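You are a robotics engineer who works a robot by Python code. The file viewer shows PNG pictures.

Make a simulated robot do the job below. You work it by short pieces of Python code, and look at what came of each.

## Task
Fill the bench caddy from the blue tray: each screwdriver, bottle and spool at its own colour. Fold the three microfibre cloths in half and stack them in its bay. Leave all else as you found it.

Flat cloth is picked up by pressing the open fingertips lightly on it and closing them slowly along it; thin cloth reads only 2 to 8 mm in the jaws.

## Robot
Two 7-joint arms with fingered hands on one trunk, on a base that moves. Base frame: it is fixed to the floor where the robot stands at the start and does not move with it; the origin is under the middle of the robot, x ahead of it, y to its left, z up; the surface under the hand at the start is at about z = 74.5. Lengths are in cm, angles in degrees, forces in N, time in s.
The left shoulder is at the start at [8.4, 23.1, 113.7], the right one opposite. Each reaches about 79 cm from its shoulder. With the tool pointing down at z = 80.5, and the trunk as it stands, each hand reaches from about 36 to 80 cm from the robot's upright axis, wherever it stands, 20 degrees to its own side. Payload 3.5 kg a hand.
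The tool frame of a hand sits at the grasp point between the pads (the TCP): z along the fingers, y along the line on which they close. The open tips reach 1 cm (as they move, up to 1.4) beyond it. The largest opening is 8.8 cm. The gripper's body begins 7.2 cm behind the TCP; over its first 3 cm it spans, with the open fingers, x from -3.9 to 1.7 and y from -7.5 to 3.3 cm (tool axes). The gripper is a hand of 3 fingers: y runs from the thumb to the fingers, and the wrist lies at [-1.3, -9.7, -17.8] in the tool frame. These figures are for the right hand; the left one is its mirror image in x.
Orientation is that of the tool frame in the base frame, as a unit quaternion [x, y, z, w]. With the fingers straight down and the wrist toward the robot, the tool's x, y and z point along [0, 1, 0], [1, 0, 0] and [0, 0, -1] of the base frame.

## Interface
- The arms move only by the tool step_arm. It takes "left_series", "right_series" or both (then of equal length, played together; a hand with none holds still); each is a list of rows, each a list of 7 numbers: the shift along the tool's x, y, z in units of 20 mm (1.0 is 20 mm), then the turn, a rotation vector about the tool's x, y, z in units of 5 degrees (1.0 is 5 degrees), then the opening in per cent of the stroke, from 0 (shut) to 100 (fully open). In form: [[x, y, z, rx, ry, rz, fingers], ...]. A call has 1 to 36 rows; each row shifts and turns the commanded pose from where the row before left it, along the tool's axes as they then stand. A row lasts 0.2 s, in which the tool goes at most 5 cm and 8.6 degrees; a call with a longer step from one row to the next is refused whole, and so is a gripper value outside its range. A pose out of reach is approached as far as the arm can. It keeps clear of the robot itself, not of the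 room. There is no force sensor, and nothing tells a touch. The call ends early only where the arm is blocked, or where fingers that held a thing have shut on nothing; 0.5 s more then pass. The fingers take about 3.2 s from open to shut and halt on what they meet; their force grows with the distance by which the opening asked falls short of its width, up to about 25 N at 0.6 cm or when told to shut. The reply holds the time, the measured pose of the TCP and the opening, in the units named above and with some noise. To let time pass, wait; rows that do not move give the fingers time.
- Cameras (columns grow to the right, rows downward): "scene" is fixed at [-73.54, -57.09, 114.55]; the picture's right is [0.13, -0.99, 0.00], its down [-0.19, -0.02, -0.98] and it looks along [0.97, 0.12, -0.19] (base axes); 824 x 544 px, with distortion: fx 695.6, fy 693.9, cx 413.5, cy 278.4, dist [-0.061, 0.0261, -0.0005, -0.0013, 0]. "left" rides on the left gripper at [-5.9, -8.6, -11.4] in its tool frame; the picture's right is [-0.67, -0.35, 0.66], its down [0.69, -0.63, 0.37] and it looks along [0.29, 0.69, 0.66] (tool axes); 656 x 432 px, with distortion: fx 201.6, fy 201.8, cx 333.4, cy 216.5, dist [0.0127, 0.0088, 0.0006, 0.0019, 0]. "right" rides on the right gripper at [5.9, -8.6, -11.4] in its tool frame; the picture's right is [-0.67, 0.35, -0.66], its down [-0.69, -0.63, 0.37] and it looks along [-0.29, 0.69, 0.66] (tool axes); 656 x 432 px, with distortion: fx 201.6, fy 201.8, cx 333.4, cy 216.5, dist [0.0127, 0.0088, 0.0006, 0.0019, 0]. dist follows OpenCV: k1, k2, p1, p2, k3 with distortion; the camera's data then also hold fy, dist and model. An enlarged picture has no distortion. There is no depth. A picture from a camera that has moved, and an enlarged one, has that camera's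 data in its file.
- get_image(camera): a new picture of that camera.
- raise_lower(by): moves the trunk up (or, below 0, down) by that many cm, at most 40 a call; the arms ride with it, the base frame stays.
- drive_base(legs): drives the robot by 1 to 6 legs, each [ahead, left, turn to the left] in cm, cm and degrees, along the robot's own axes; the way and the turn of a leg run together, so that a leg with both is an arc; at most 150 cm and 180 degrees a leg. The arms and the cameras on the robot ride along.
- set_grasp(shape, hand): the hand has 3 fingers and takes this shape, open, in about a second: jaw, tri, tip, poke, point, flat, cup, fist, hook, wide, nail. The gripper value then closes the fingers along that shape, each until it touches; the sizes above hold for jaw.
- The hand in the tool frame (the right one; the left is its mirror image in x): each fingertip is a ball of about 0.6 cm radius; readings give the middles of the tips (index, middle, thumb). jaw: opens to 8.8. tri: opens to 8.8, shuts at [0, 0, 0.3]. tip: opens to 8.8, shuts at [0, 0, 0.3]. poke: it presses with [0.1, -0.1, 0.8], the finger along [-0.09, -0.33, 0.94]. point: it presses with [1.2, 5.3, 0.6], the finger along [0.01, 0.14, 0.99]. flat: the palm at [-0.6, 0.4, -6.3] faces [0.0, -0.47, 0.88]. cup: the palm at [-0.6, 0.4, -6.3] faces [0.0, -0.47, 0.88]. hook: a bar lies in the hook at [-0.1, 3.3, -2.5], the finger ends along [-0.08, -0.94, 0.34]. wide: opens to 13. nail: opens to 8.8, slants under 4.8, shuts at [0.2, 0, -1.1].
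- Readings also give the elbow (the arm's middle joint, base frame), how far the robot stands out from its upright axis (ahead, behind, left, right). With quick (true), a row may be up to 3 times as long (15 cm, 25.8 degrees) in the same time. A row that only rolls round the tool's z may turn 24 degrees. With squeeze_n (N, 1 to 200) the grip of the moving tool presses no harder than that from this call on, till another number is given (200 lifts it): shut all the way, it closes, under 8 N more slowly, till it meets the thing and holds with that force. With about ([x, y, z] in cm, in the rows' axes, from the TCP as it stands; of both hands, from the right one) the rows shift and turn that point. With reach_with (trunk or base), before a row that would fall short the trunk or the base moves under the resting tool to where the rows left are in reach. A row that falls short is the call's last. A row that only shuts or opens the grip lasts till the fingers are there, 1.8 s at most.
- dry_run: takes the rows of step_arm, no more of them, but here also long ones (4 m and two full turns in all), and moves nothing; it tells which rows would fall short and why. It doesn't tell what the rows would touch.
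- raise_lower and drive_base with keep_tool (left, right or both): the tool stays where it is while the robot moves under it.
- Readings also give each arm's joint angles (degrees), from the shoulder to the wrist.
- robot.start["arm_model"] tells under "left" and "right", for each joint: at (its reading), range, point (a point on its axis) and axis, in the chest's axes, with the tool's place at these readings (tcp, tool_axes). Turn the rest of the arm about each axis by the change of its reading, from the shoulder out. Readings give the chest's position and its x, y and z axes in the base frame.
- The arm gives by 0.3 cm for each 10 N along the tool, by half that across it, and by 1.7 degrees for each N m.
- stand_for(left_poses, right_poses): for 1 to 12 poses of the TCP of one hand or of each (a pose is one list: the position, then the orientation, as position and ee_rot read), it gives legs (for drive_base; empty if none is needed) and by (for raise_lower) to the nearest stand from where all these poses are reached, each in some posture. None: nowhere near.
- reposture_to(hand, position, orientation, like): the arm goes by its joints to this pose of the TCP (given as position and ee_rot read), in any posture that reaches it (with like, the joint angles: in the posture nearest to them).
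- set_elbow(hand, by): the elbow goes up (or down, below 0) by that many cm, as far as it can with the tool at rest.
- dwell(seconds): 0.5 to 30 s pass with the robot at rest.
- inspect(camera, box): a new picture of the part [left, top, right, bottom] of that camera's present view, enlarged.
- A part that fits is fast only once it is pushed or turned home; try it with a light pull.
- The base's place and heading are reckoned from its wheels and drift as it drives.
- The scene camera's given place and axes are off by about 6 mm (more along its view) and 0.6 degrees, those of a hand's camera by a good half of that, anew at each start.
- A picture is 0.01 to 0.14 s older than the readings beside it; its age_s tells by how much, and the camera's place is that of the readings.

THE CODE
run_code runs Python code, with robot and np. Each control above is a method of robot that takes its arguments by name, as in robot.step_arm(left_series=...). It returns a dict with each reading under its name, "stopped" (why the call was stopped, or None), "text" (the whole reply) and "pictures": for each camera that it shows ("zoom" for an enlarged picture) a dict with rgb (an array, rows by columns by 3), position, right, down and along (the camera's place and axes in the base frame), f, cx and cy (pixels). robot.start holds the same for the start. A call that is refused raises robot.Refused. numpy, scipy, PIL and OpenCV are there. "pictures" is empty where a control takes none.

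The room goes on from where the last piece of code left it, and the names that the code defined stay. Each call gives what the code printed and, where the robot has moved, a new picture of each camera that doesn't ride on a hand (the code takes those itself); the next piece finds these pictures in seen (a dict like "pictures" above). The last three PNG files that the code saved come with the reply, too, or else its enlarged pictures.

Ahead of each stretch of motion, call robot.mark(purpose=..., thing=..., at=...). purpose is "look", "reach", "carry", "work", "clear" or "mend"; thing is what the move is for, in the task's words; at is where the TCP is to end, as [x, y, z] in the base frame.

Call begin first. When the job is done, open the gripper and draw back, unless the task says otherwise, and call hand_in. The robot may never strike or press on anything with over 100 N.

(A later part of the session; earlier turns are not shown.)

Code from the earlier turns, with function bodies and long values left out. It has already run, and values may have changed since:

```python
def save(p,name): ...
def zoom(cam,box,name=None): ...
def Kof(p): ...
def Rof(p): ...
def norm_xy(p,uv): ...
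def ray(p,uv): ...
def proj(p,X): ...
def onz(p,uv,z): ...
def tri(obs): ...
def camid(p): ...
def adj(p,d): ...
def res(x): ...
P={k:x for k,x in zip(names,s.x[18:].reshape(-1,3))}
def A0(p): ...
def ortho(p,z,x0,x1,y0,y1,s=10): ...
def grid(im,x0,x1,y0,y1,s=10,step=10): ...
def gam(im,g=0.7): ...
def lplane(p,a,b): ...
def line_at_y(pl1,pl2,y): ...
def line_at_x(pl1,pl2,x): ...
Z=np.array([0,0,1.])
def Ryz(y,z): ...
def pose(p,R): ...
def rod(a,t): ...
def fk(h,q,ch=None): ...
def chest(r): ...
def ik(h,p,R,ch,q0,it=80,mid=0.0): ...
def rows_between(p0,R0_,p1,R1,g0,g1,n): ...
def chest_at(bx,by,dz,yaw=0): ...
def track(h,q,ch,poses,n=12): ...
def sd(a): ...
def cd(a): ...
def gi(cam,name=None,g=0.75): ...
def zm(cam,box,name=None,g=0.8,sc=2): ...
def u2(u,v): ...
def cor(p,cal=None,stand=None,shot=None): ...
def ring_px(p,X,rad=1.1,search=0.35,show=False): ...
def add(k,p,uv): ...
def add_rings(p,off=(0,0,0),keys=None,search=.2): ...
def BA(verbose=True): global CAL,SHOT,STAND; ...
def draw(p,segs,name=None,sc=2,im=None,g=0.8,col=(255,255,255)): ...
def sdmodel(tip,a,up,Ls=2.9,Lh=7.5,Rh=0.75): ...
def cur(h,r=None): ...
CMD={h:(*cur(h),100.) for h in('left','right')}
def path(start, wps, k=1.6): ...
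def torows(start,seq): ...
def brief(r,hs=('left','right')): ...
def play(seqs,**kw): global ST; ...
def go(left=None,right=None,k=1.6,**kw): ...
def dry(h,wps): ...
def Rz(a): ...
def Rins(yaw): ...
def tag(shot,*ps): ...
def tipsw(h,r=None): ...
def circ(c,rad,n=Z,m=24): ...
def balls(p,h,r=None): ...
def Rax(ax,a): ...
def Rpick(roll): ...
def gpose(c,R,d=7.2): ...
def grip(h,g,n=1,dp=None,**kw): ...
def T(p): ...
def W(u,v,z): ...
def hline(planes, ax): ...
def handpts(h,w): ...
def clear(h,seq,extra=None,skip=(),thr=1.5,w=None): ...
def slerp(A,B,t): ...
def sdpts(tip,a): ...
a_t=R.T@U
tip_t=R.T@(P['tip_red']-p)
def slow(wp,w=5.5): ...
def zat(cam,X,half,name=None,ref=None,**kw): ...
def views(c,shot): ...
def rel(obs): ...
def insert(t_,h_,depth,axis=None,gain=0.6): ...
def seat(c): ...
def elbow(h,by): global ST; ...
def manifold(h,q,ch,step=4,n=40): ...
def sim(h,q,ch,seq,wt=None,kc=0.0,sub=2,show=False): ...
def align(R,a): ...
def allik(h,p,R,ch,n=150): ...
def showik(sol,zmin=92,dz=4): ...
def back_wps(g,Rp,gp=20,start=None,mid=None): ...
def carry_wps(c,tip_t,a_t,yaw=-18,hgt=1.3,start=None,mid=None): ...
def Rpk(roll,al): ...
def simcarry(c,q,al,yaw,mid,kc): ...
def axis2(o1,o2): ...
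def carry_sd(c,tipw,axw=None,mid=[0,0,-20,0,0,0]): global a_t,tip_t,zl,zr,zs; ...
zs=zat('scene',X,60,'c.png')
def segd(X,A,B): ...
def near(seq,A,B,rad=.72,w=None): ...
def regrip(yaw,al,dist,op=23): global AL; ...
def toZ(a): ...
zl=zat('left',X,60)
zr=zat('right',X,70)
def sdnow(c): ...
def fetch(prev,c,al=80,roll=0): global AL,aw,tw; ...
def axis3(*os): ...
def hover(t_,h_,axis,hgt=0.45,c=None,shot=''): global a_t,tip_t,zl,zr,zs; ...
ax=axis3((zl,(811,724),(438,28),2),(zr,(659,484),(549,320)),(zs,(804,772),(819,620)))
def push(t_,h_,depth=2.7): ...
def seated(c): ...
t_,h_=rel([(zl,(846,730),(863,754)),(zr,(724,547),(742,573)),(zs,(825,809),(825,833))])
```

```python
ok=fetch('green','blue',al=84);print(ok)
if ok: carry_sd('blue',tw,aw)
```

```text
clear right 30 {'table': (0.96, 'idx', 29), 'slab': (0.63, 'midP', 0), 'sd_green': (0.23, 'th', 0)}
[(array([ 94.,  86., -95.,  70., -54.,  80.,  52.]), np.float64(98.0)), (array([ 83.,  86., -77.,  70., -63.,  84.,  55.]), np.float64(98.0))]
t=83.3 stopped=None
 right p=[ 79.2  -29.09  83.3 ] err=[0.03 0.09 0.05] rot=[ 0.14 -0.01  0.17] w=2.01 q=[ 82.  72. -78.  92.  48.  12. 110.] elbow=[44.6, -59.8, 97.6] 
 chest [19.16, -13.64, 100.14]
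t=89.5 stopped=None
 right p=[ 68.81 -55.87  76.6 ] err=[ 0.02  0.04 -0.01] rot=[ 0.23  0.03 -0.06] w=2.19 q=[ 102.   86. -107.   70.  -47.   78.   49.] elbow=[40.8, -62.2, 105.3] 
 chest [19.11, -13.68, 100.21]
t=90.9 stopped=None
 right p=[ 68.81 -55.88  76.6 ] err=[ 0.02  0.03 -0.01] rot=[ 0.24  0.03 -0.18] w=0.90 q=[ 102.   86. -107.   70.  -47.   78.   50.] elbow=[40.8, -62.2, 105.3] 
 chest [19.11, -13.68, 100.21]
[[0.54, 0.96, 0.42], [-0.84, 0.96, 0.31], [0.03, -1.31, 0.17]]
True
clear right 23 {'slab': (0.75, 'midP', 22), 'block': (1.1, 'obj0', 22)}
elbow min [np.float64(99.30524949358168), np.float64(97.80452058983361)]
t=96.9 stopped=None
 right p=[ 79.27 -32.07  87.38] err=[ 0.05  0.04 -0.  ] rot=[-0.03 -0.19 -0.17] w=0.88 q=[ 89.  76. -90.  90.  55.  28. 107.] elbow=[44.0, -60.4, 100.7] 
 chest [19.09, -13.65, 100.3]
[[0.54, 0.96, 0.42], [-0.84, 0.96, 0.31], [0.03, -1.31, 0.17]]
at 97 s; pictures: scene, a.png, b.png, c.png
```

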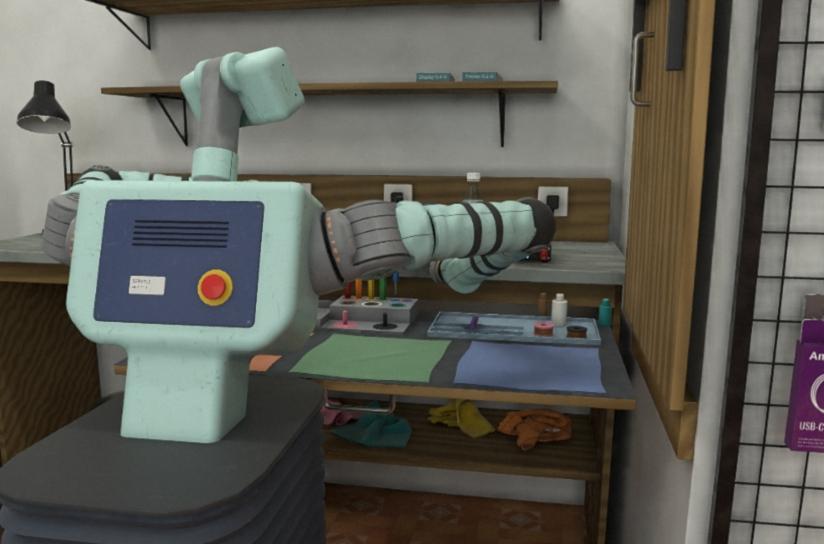

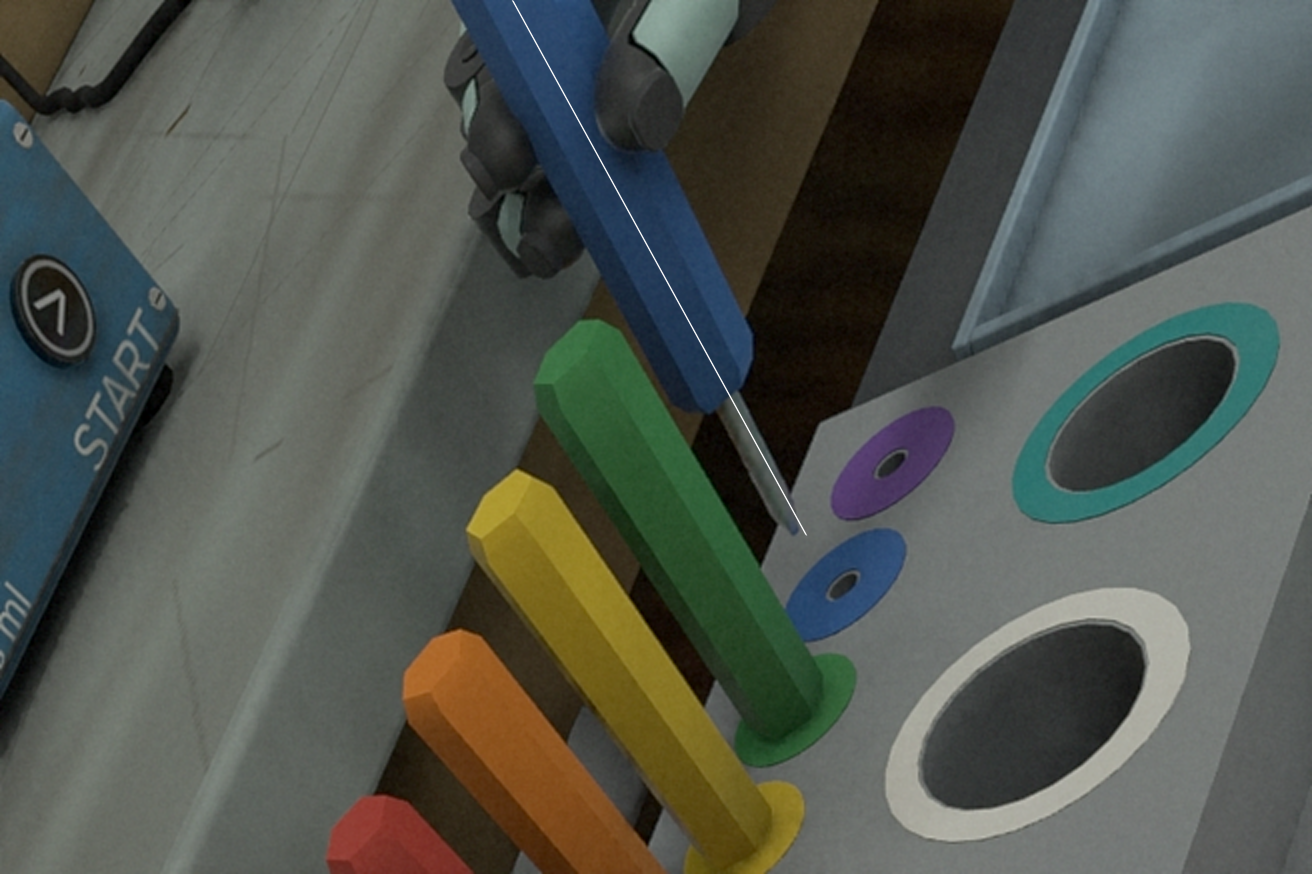

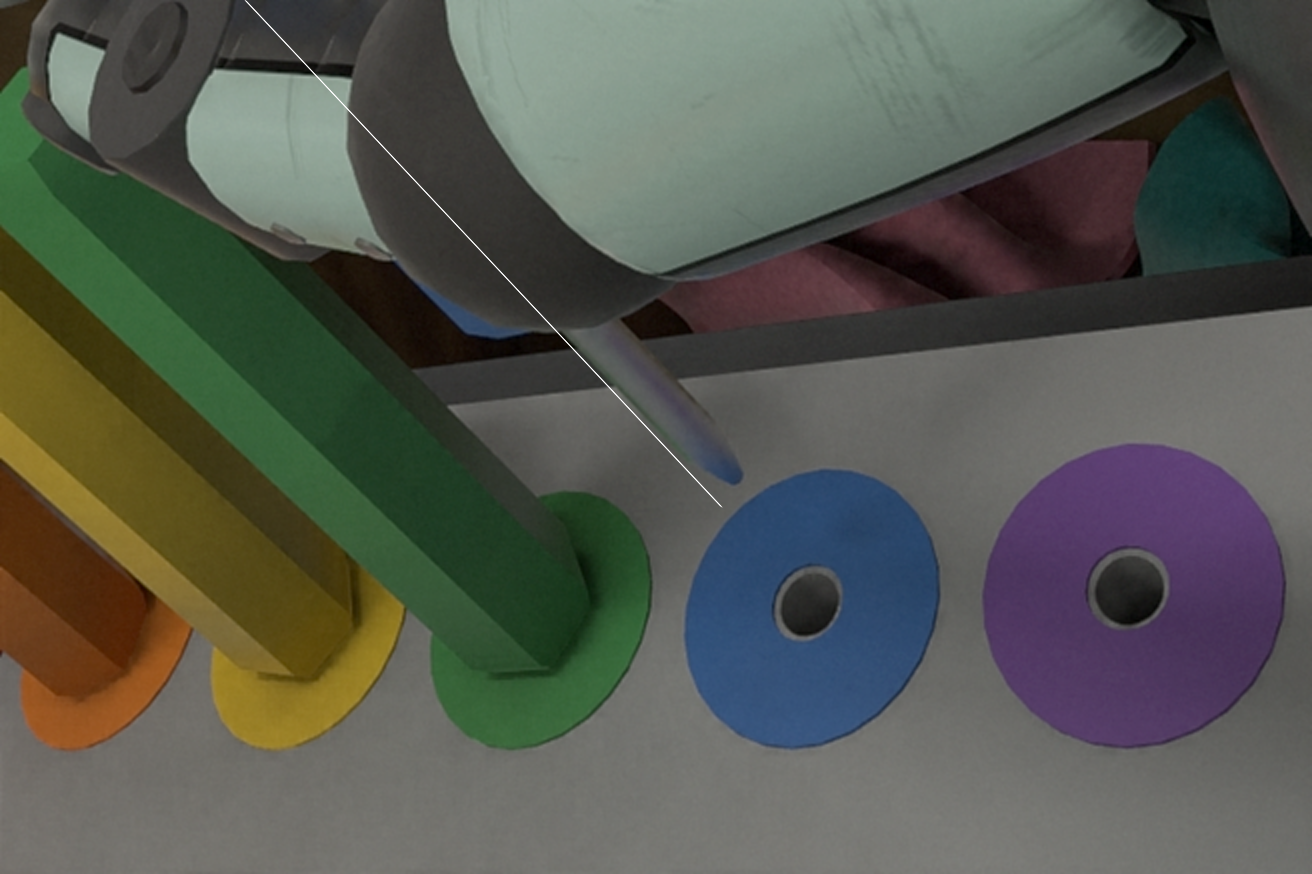

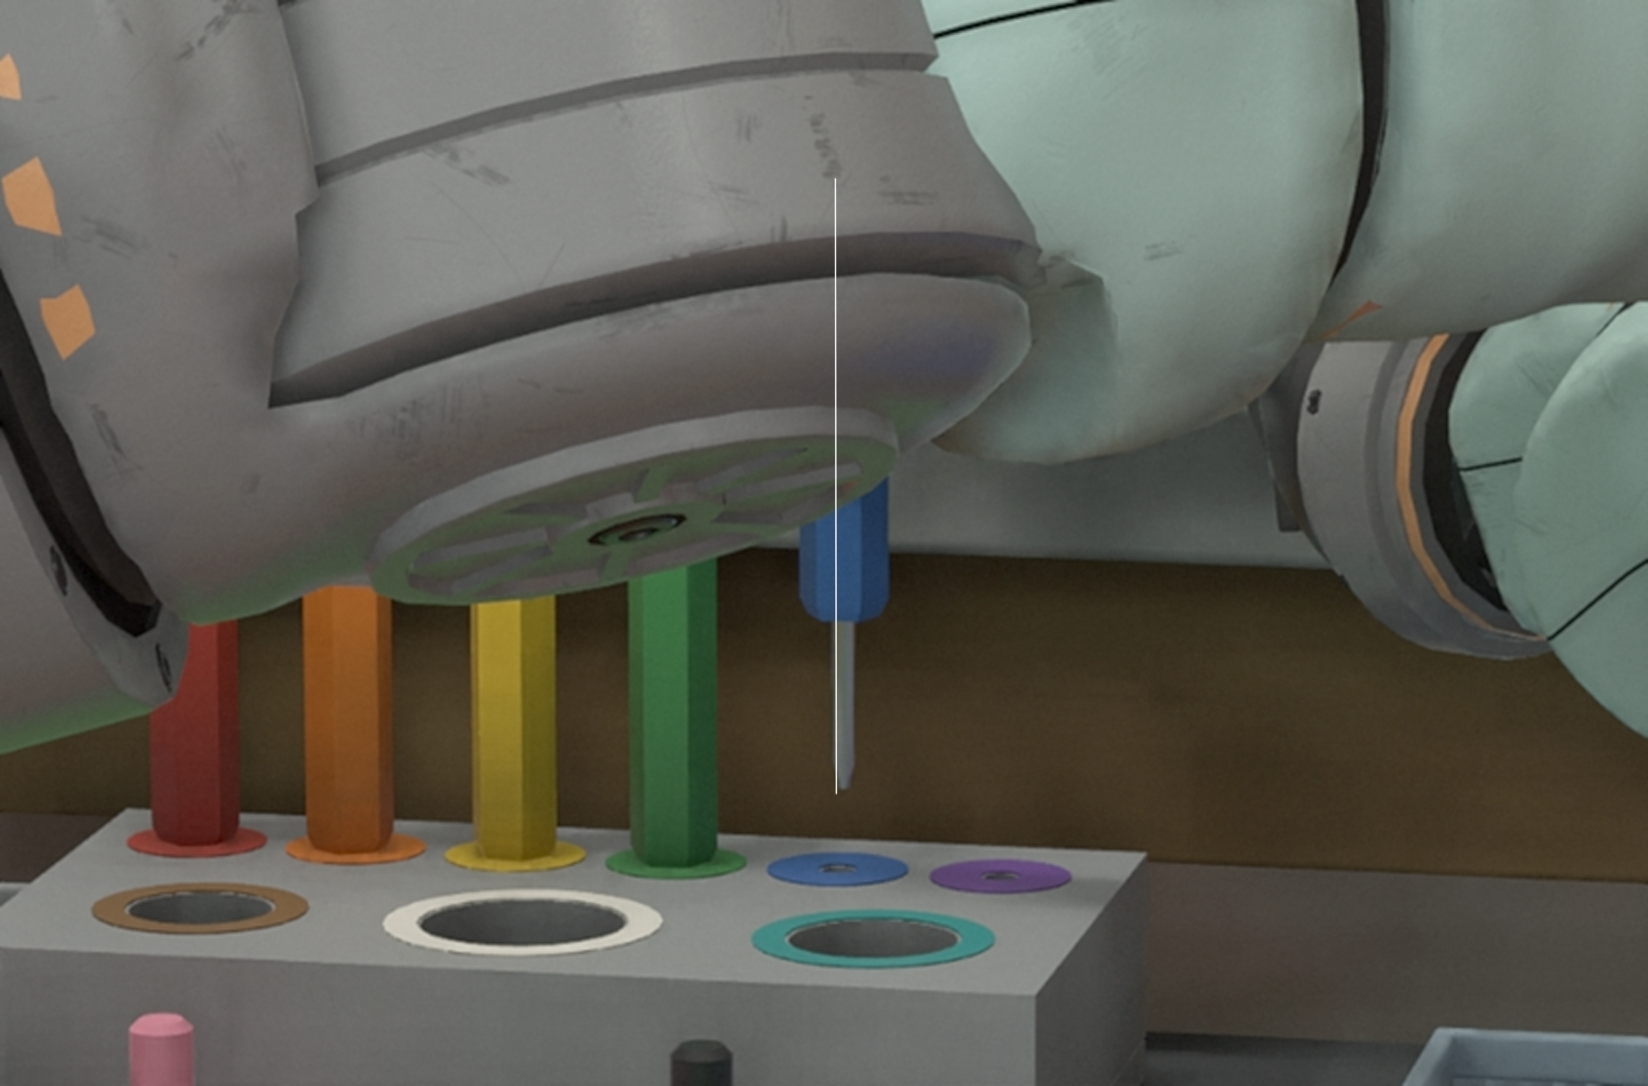

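```python
def insert(t_,h_,depth,axis):
    p,R,g=CMD['right'];Q=toZ(axis);p2=h_+Q@(p-t_);R2_=Q@R
    return go(right=[(p2+Z*0.9,R2_,g,0.5,2),(p2-Z*0.5,R2_,g,0.45),(p2-Z*depth,R2_,g,0.7)],k=.8)
t_,h_=rel([(zl,(795,530),(844,585)),(zr,(735,478),(808,602)),(zs,(844,789),(837,868))])
ax=axis3((zl,(795,530),(522,0),2),(zr,(735,478),(590,327),.5),(zs,(844,789),(844,540)))
r=insert(t_,h_,2.7,ax);seated('blue')
```

```text
tip [ 79.3  -32.01  80.02] [0.03 0.01 0.03] hole [ 78.96 -31.95  78.69] [0.02 0.03 0.03] d [ 0.34 -0.06  1.33]
axis [-1.63 -0.31] [-0.   -0.03  0.02]
t=99.0 stopped=None
 right p=[ 79.17 -31.98  83.34] err=[ 0.08  0.03 -0.01] rot=[-0.15 -0.24 -0.08] w=0.87 q=[ 85.  73. -90.  88.  54.  30. 105.] elbow=[44.6, -59.8, 98.8] 
 chest [19.1, -13.64, 100.3]
at 99 s; pictures: scene, b.png
```

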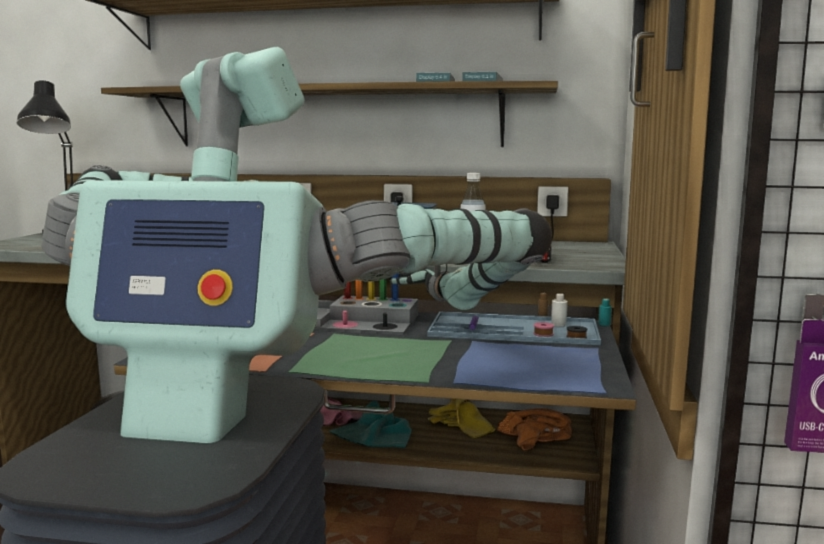

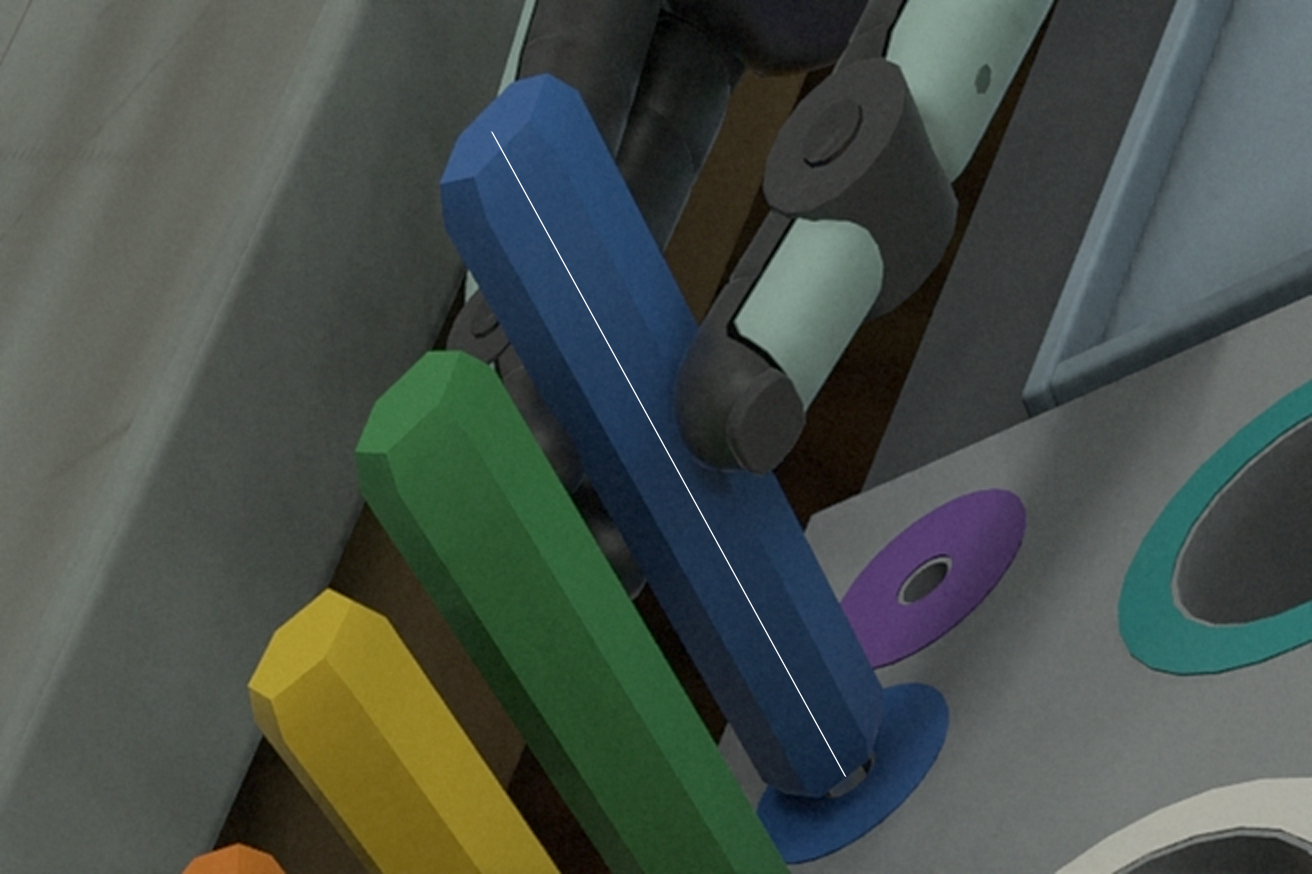

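```python
ok=fetch('blue','purple',al=84);print(ok)
if ok: carry_sd('purple',tw,aw)
```

```text
clear right 31 {'table': (0.96, 'idx', 30), 'slab': (0.71, 'midP', 2), 'sd_blue': (0.19, 'th', 0)}
[(array([ 96.,  85., -95.,  79., -54.,  71.,  64.]), np.float64(99.0)), (array([ 84.,  85., -77.,  79., -64.,  75.,  67.]), np.float64(99.0))]
t=100.3 stopped=None
 right p=[ 79.17 -31.99  83.36] err=[0.08 0.02 0.01] rot=[-0.15 -0.24 -0.08] w=2.23 q=[ 85.  73. -90.  88.  54.  30. 105.] elbow=[44.6, -59.8, 98.8] 
 chest [19.09, -13.64, 100.3]
t=106.9 stopped=None
 right p=[ 69.13 -50.17  76.61] err=[0.04 0.07 0.  ] rot=[-0.11 -0.08 -0.19] w=2.24 q=[ 106.   85. -109.   80.  -46.   68.   61.] elbow=[41.3, -61.7, 106.2] 
 chest [19.09, -13.67, 100.27]
t=108.2 stopped=None
 right p=[ 69.13 -50.17  76.62] err=[0.04 0.07 0.01] rot=[-0.11 -0.08 -0.19] w=0.92 q=[ 106.   85. -109.   80.  -46.   68.   61.] elbow=[41.3, -61.7, 106.2] 
 chest [19.09, -13.67, 100.27]
[[0.5, 1.17, 0.32], [-0.98, 1.09, 0.38], [0.17, -1.15, 0.22]]
True
clear right 23 {'slab': (0.7, 'midP', 22), 'block': (1.1, 'obj0', 22)}
elbow min [np.float64(100.12756763047277), np.float64(98.7072968504694)]
t=114.3 stopped=None
 right p=[ 79.19 -34.86  87.38] err=[0.06 0.07 0.02] rot=[-0.02 -0.09  0.05] w=0.94 q=[ 94.  78. -97.  89.  51.  34. 110.] elbow=[43.5, -60.7, 102.1] 
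 chest [19.16, -13.65, 100.13]
[[0.56, 1.04, 0.31], [-0.84, 1.01, 0.43], [0.1, -1.18, 0.31]]
at 114 s; pictures: scene, a.png, b.png, c.png
```

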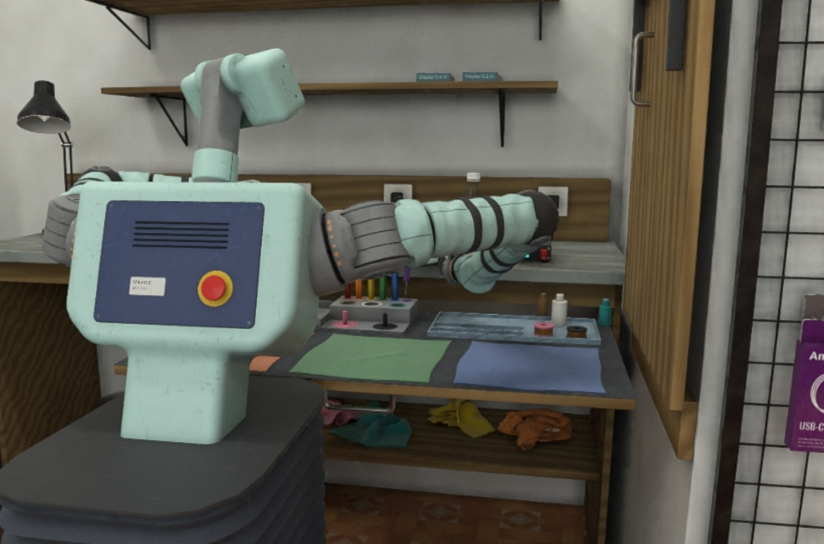

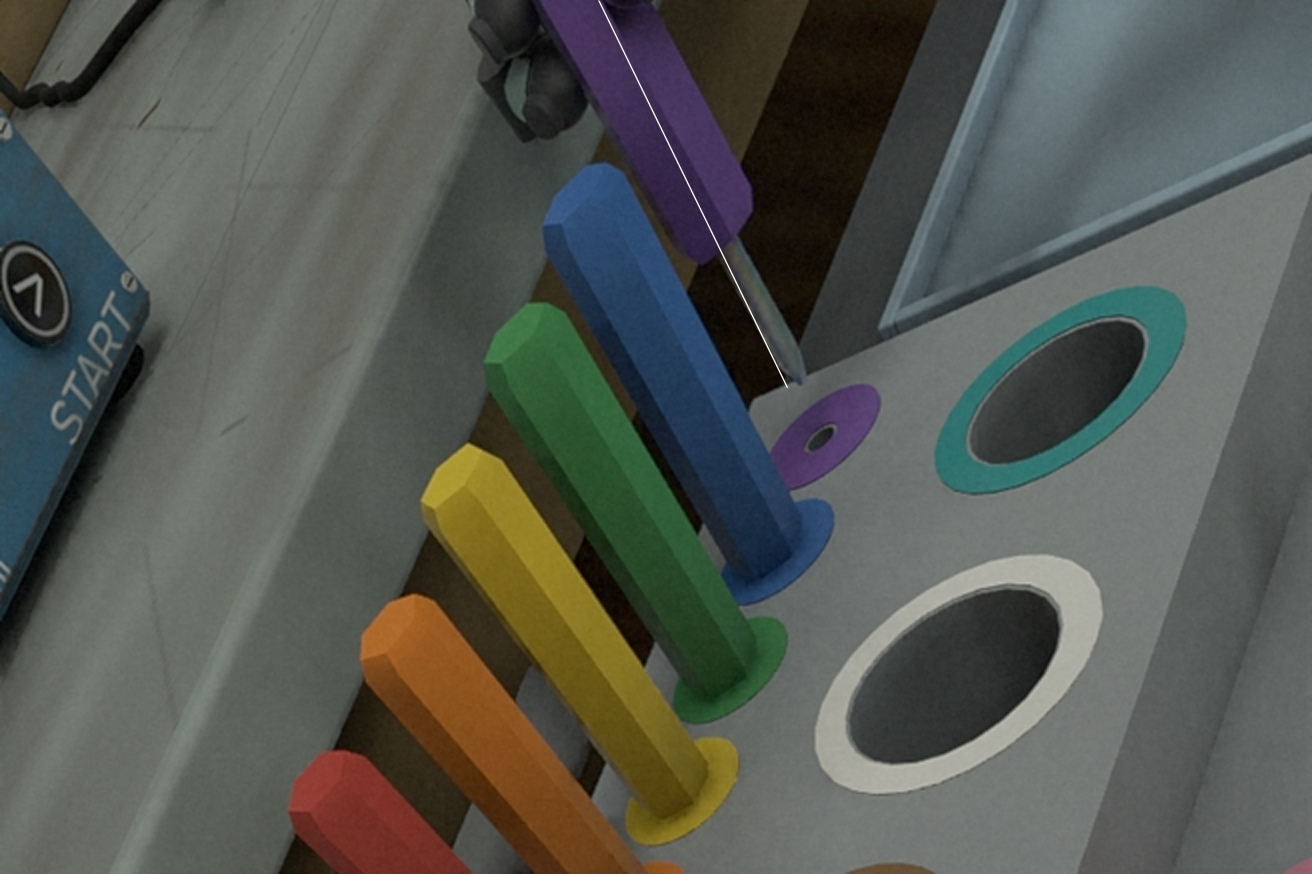

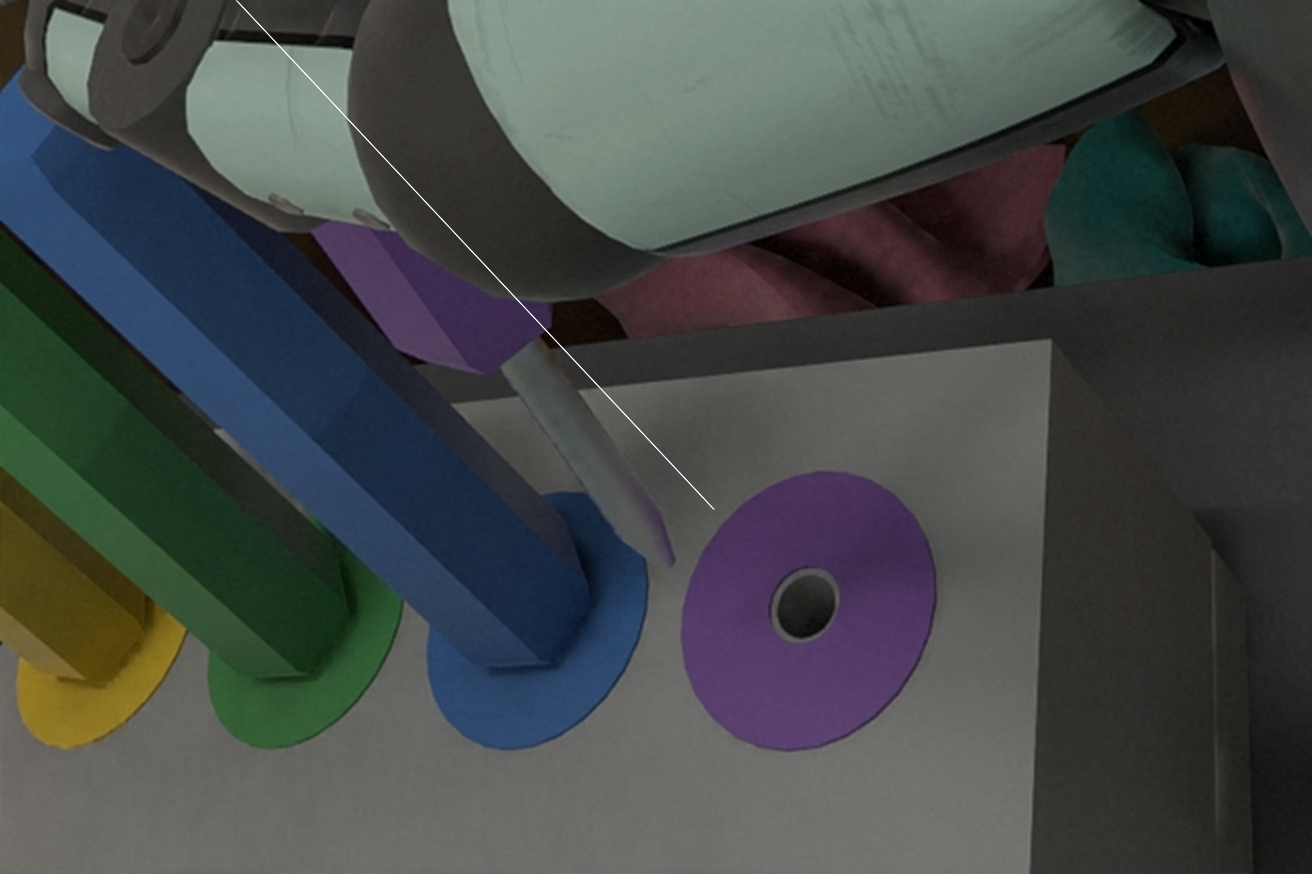

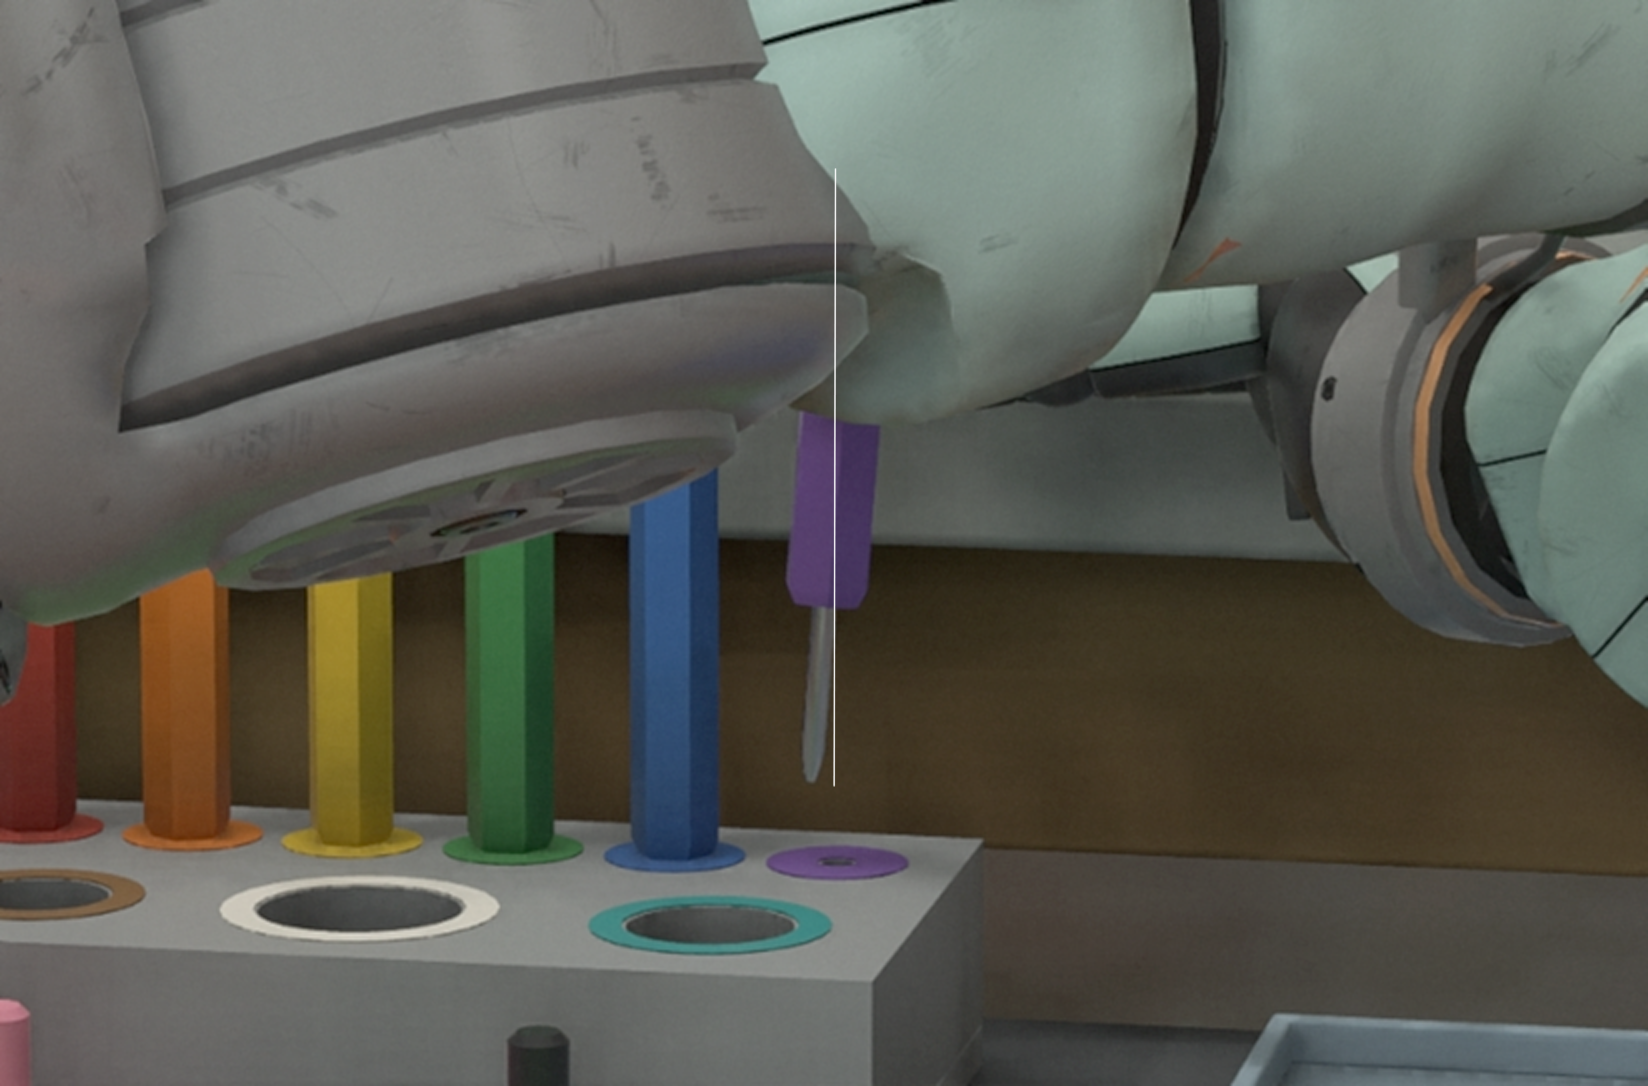

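```python
t_,h_=rel([(zl,(800,381),(821,438)),(zr,(669,565),(805,605)),(zs,(811,781),(837,862))])
ax=axis3((zl,(800,381),(594,0),2),(zr,(669,565),(523,355),.7),(zs,(811,781),(839,420)))
hover(t_,h_,ax,c='purple',shot='2')
```

```text
tip [ 78.46 -34.35  80.16] [0.05 0.06 0.02] hole [ 78.85 -34.75  78.68] [0.01 0.02 0.03] d [-0.39  0.39  1.48]
axis [ 5.01 -3.89] [-0.09 -0.43  0.33]
t=115.6 stopped=None
 right p=[ 78.91 -34.75  86.37] err=[ 0.03  0.08 -0.02] rot=[ 0.17 -0.33 -0.05] w=1.02 q=[ 90.  78. -94.  89.  52.  34. 101.] elbow=[43.3, -60.9, 101.1] 
 chest [19.17, -13.65, 100.13]
at 116 s; pictures: scene, a.png, b.png, c.png
```

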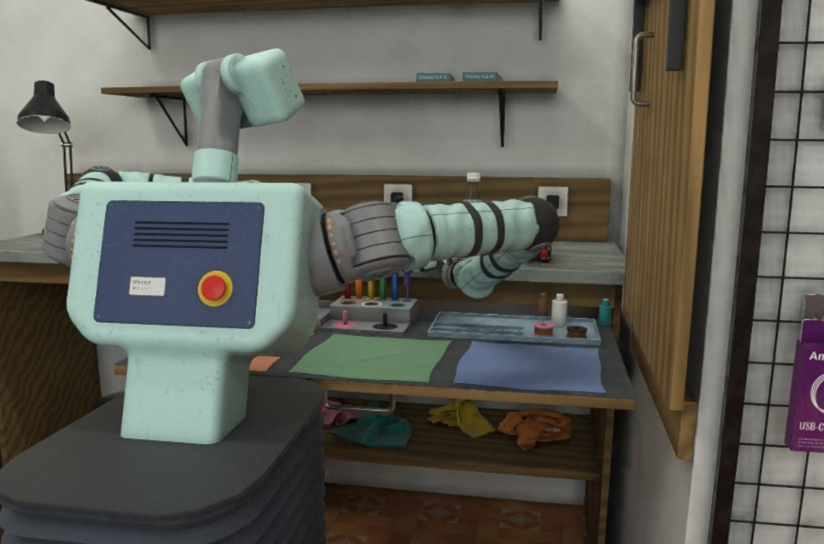

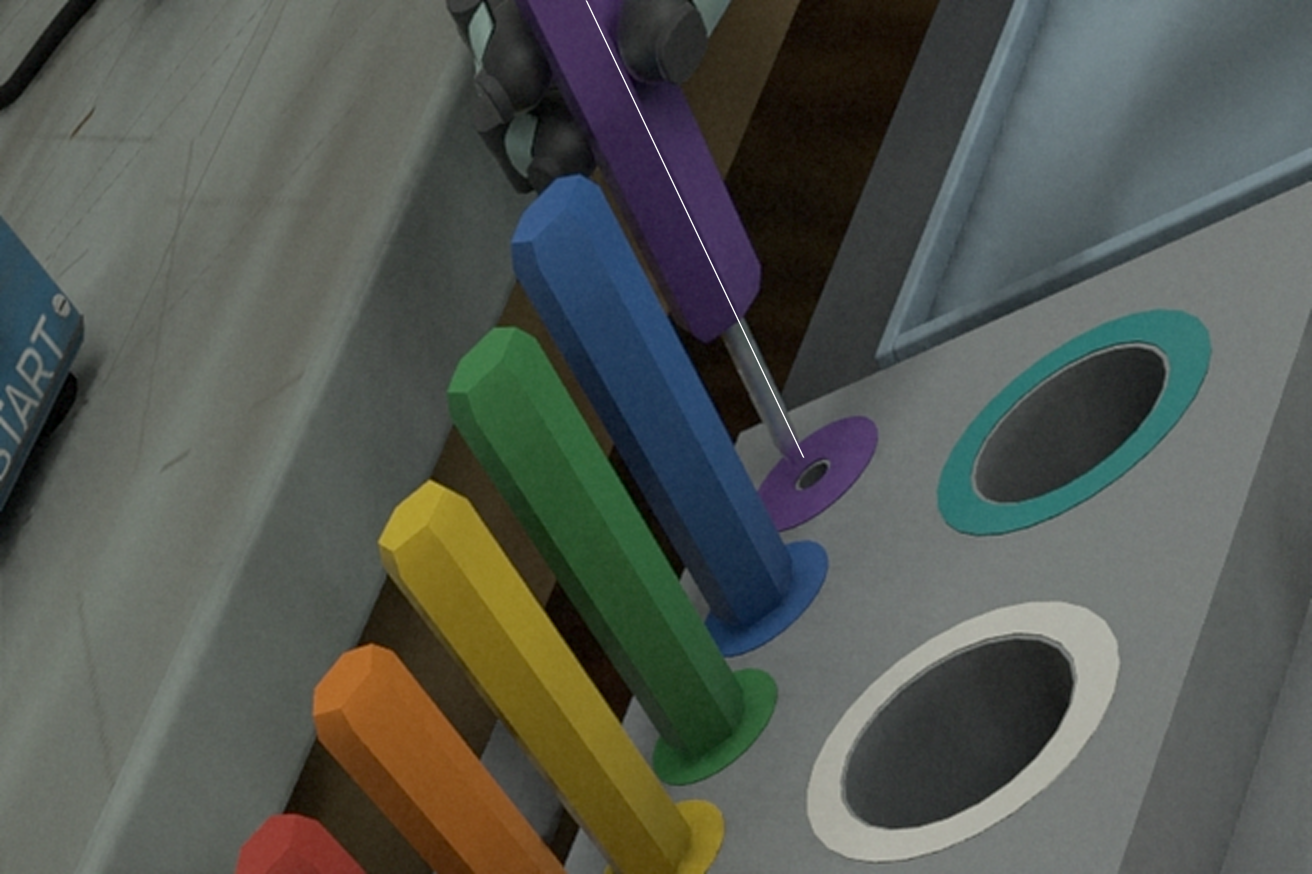

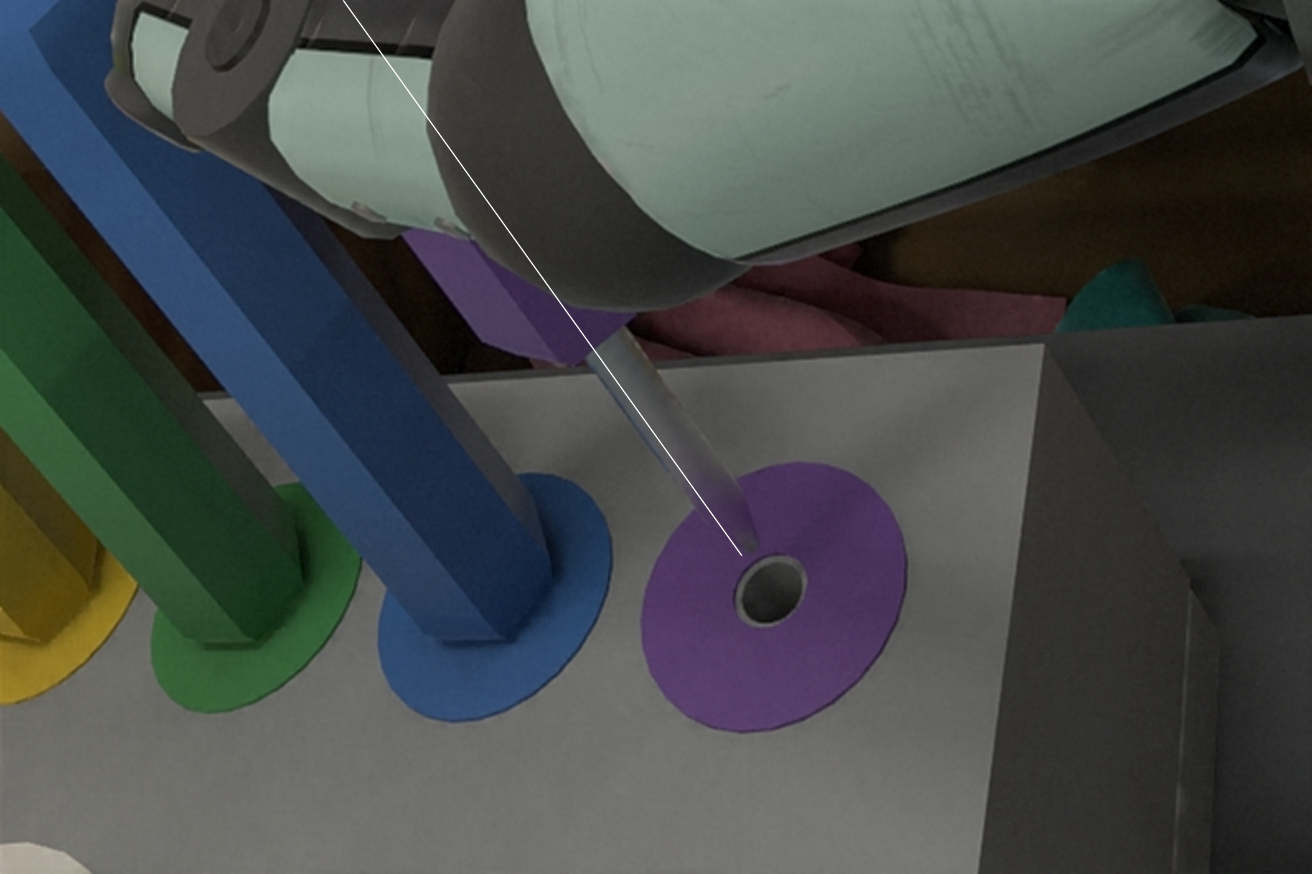

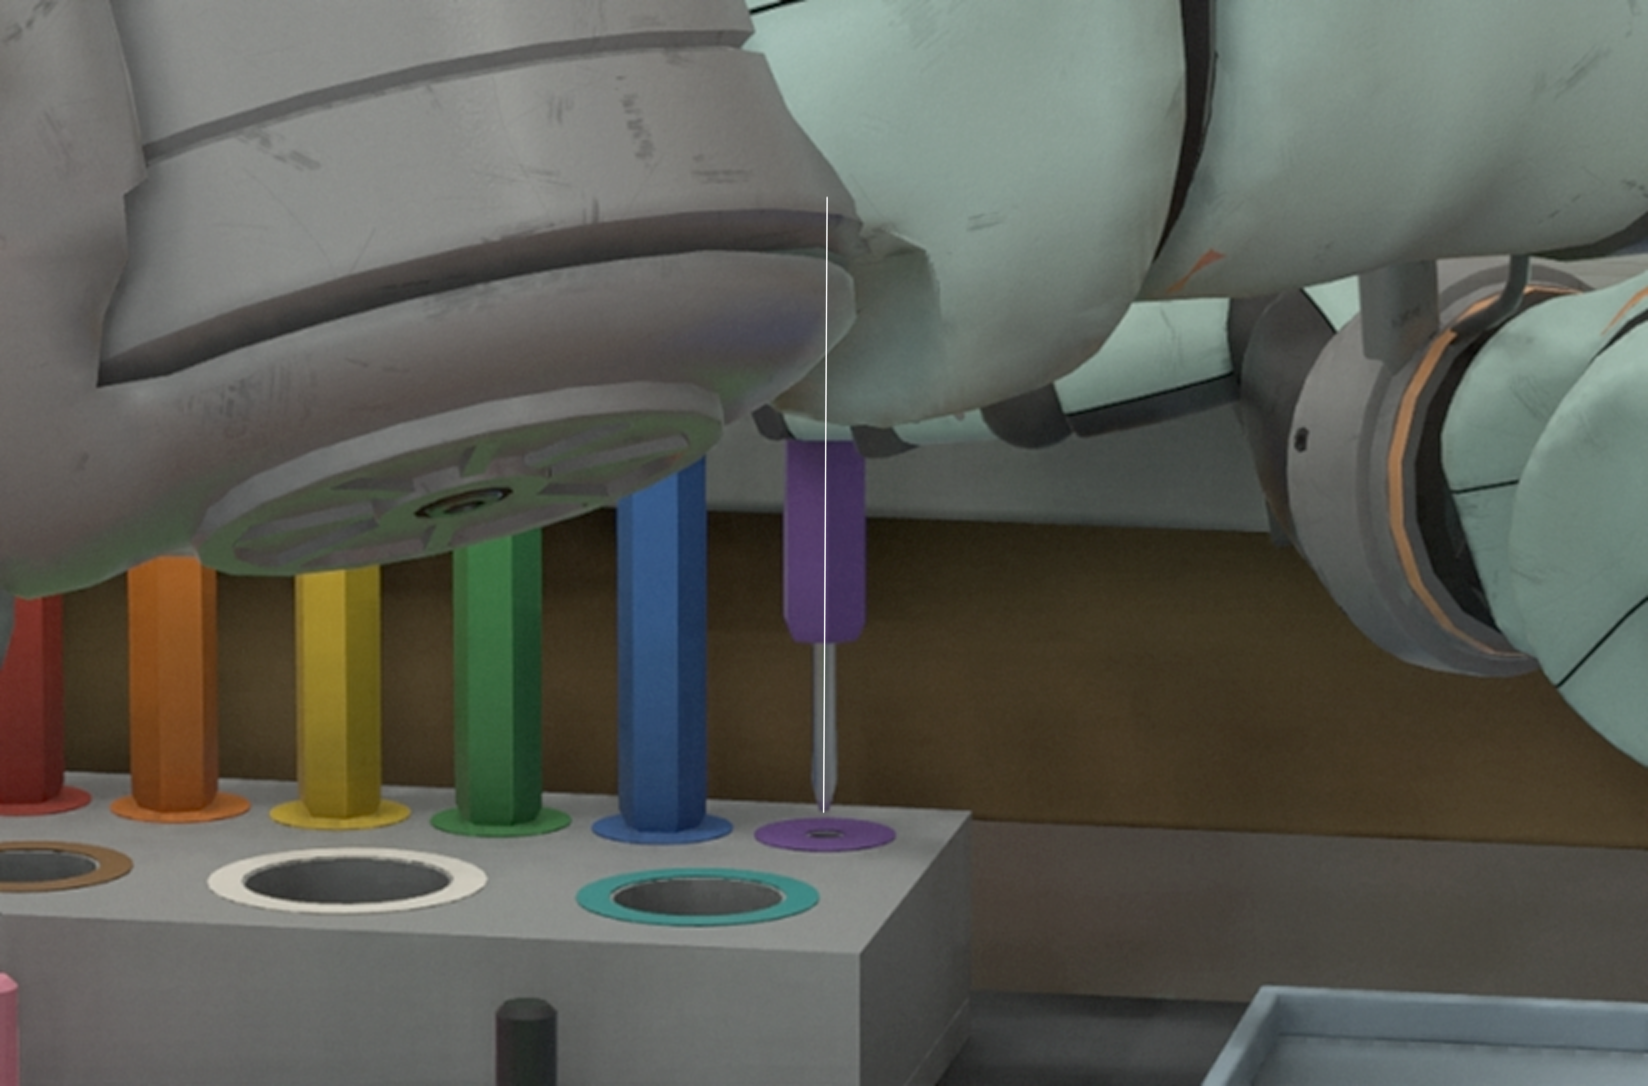

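```python
t_,h_=rel([(zl,(801,456),(812,475)),(zr,(750,550),(771,591)),(zs,(824,811),(825,833))])
r=push(t_,h_)
zb1=zm('scene',[520,280,630,350],'a.png');tag('S',zb1)
zb2=zm('scene',[345,265,455,337],'b.png');tag('S',zb2)
```

```text
tip [ 78.9  -34.75  79.09] [0.01 0.03 0.03] hole [ 78.84 -34.75  78.69] [0.02 0.04 0.04] d [0.05 0.   0.4 ]
t=117.2 stopped=None
 right p=[ 78.89 -34.81  83.26] err=[ 0.06  0.02 -0.03] rot=[ 0.12 -0.14 -0.  ] w=1.07 q=[ 86.  75. -93.  86.  52.  37.  98.] elbow=[43.9, -60.5, 99.2] 
 chest [19.17, -13.65, 100.13]
at 117 s; pictures: scene, a.png, b.png
```

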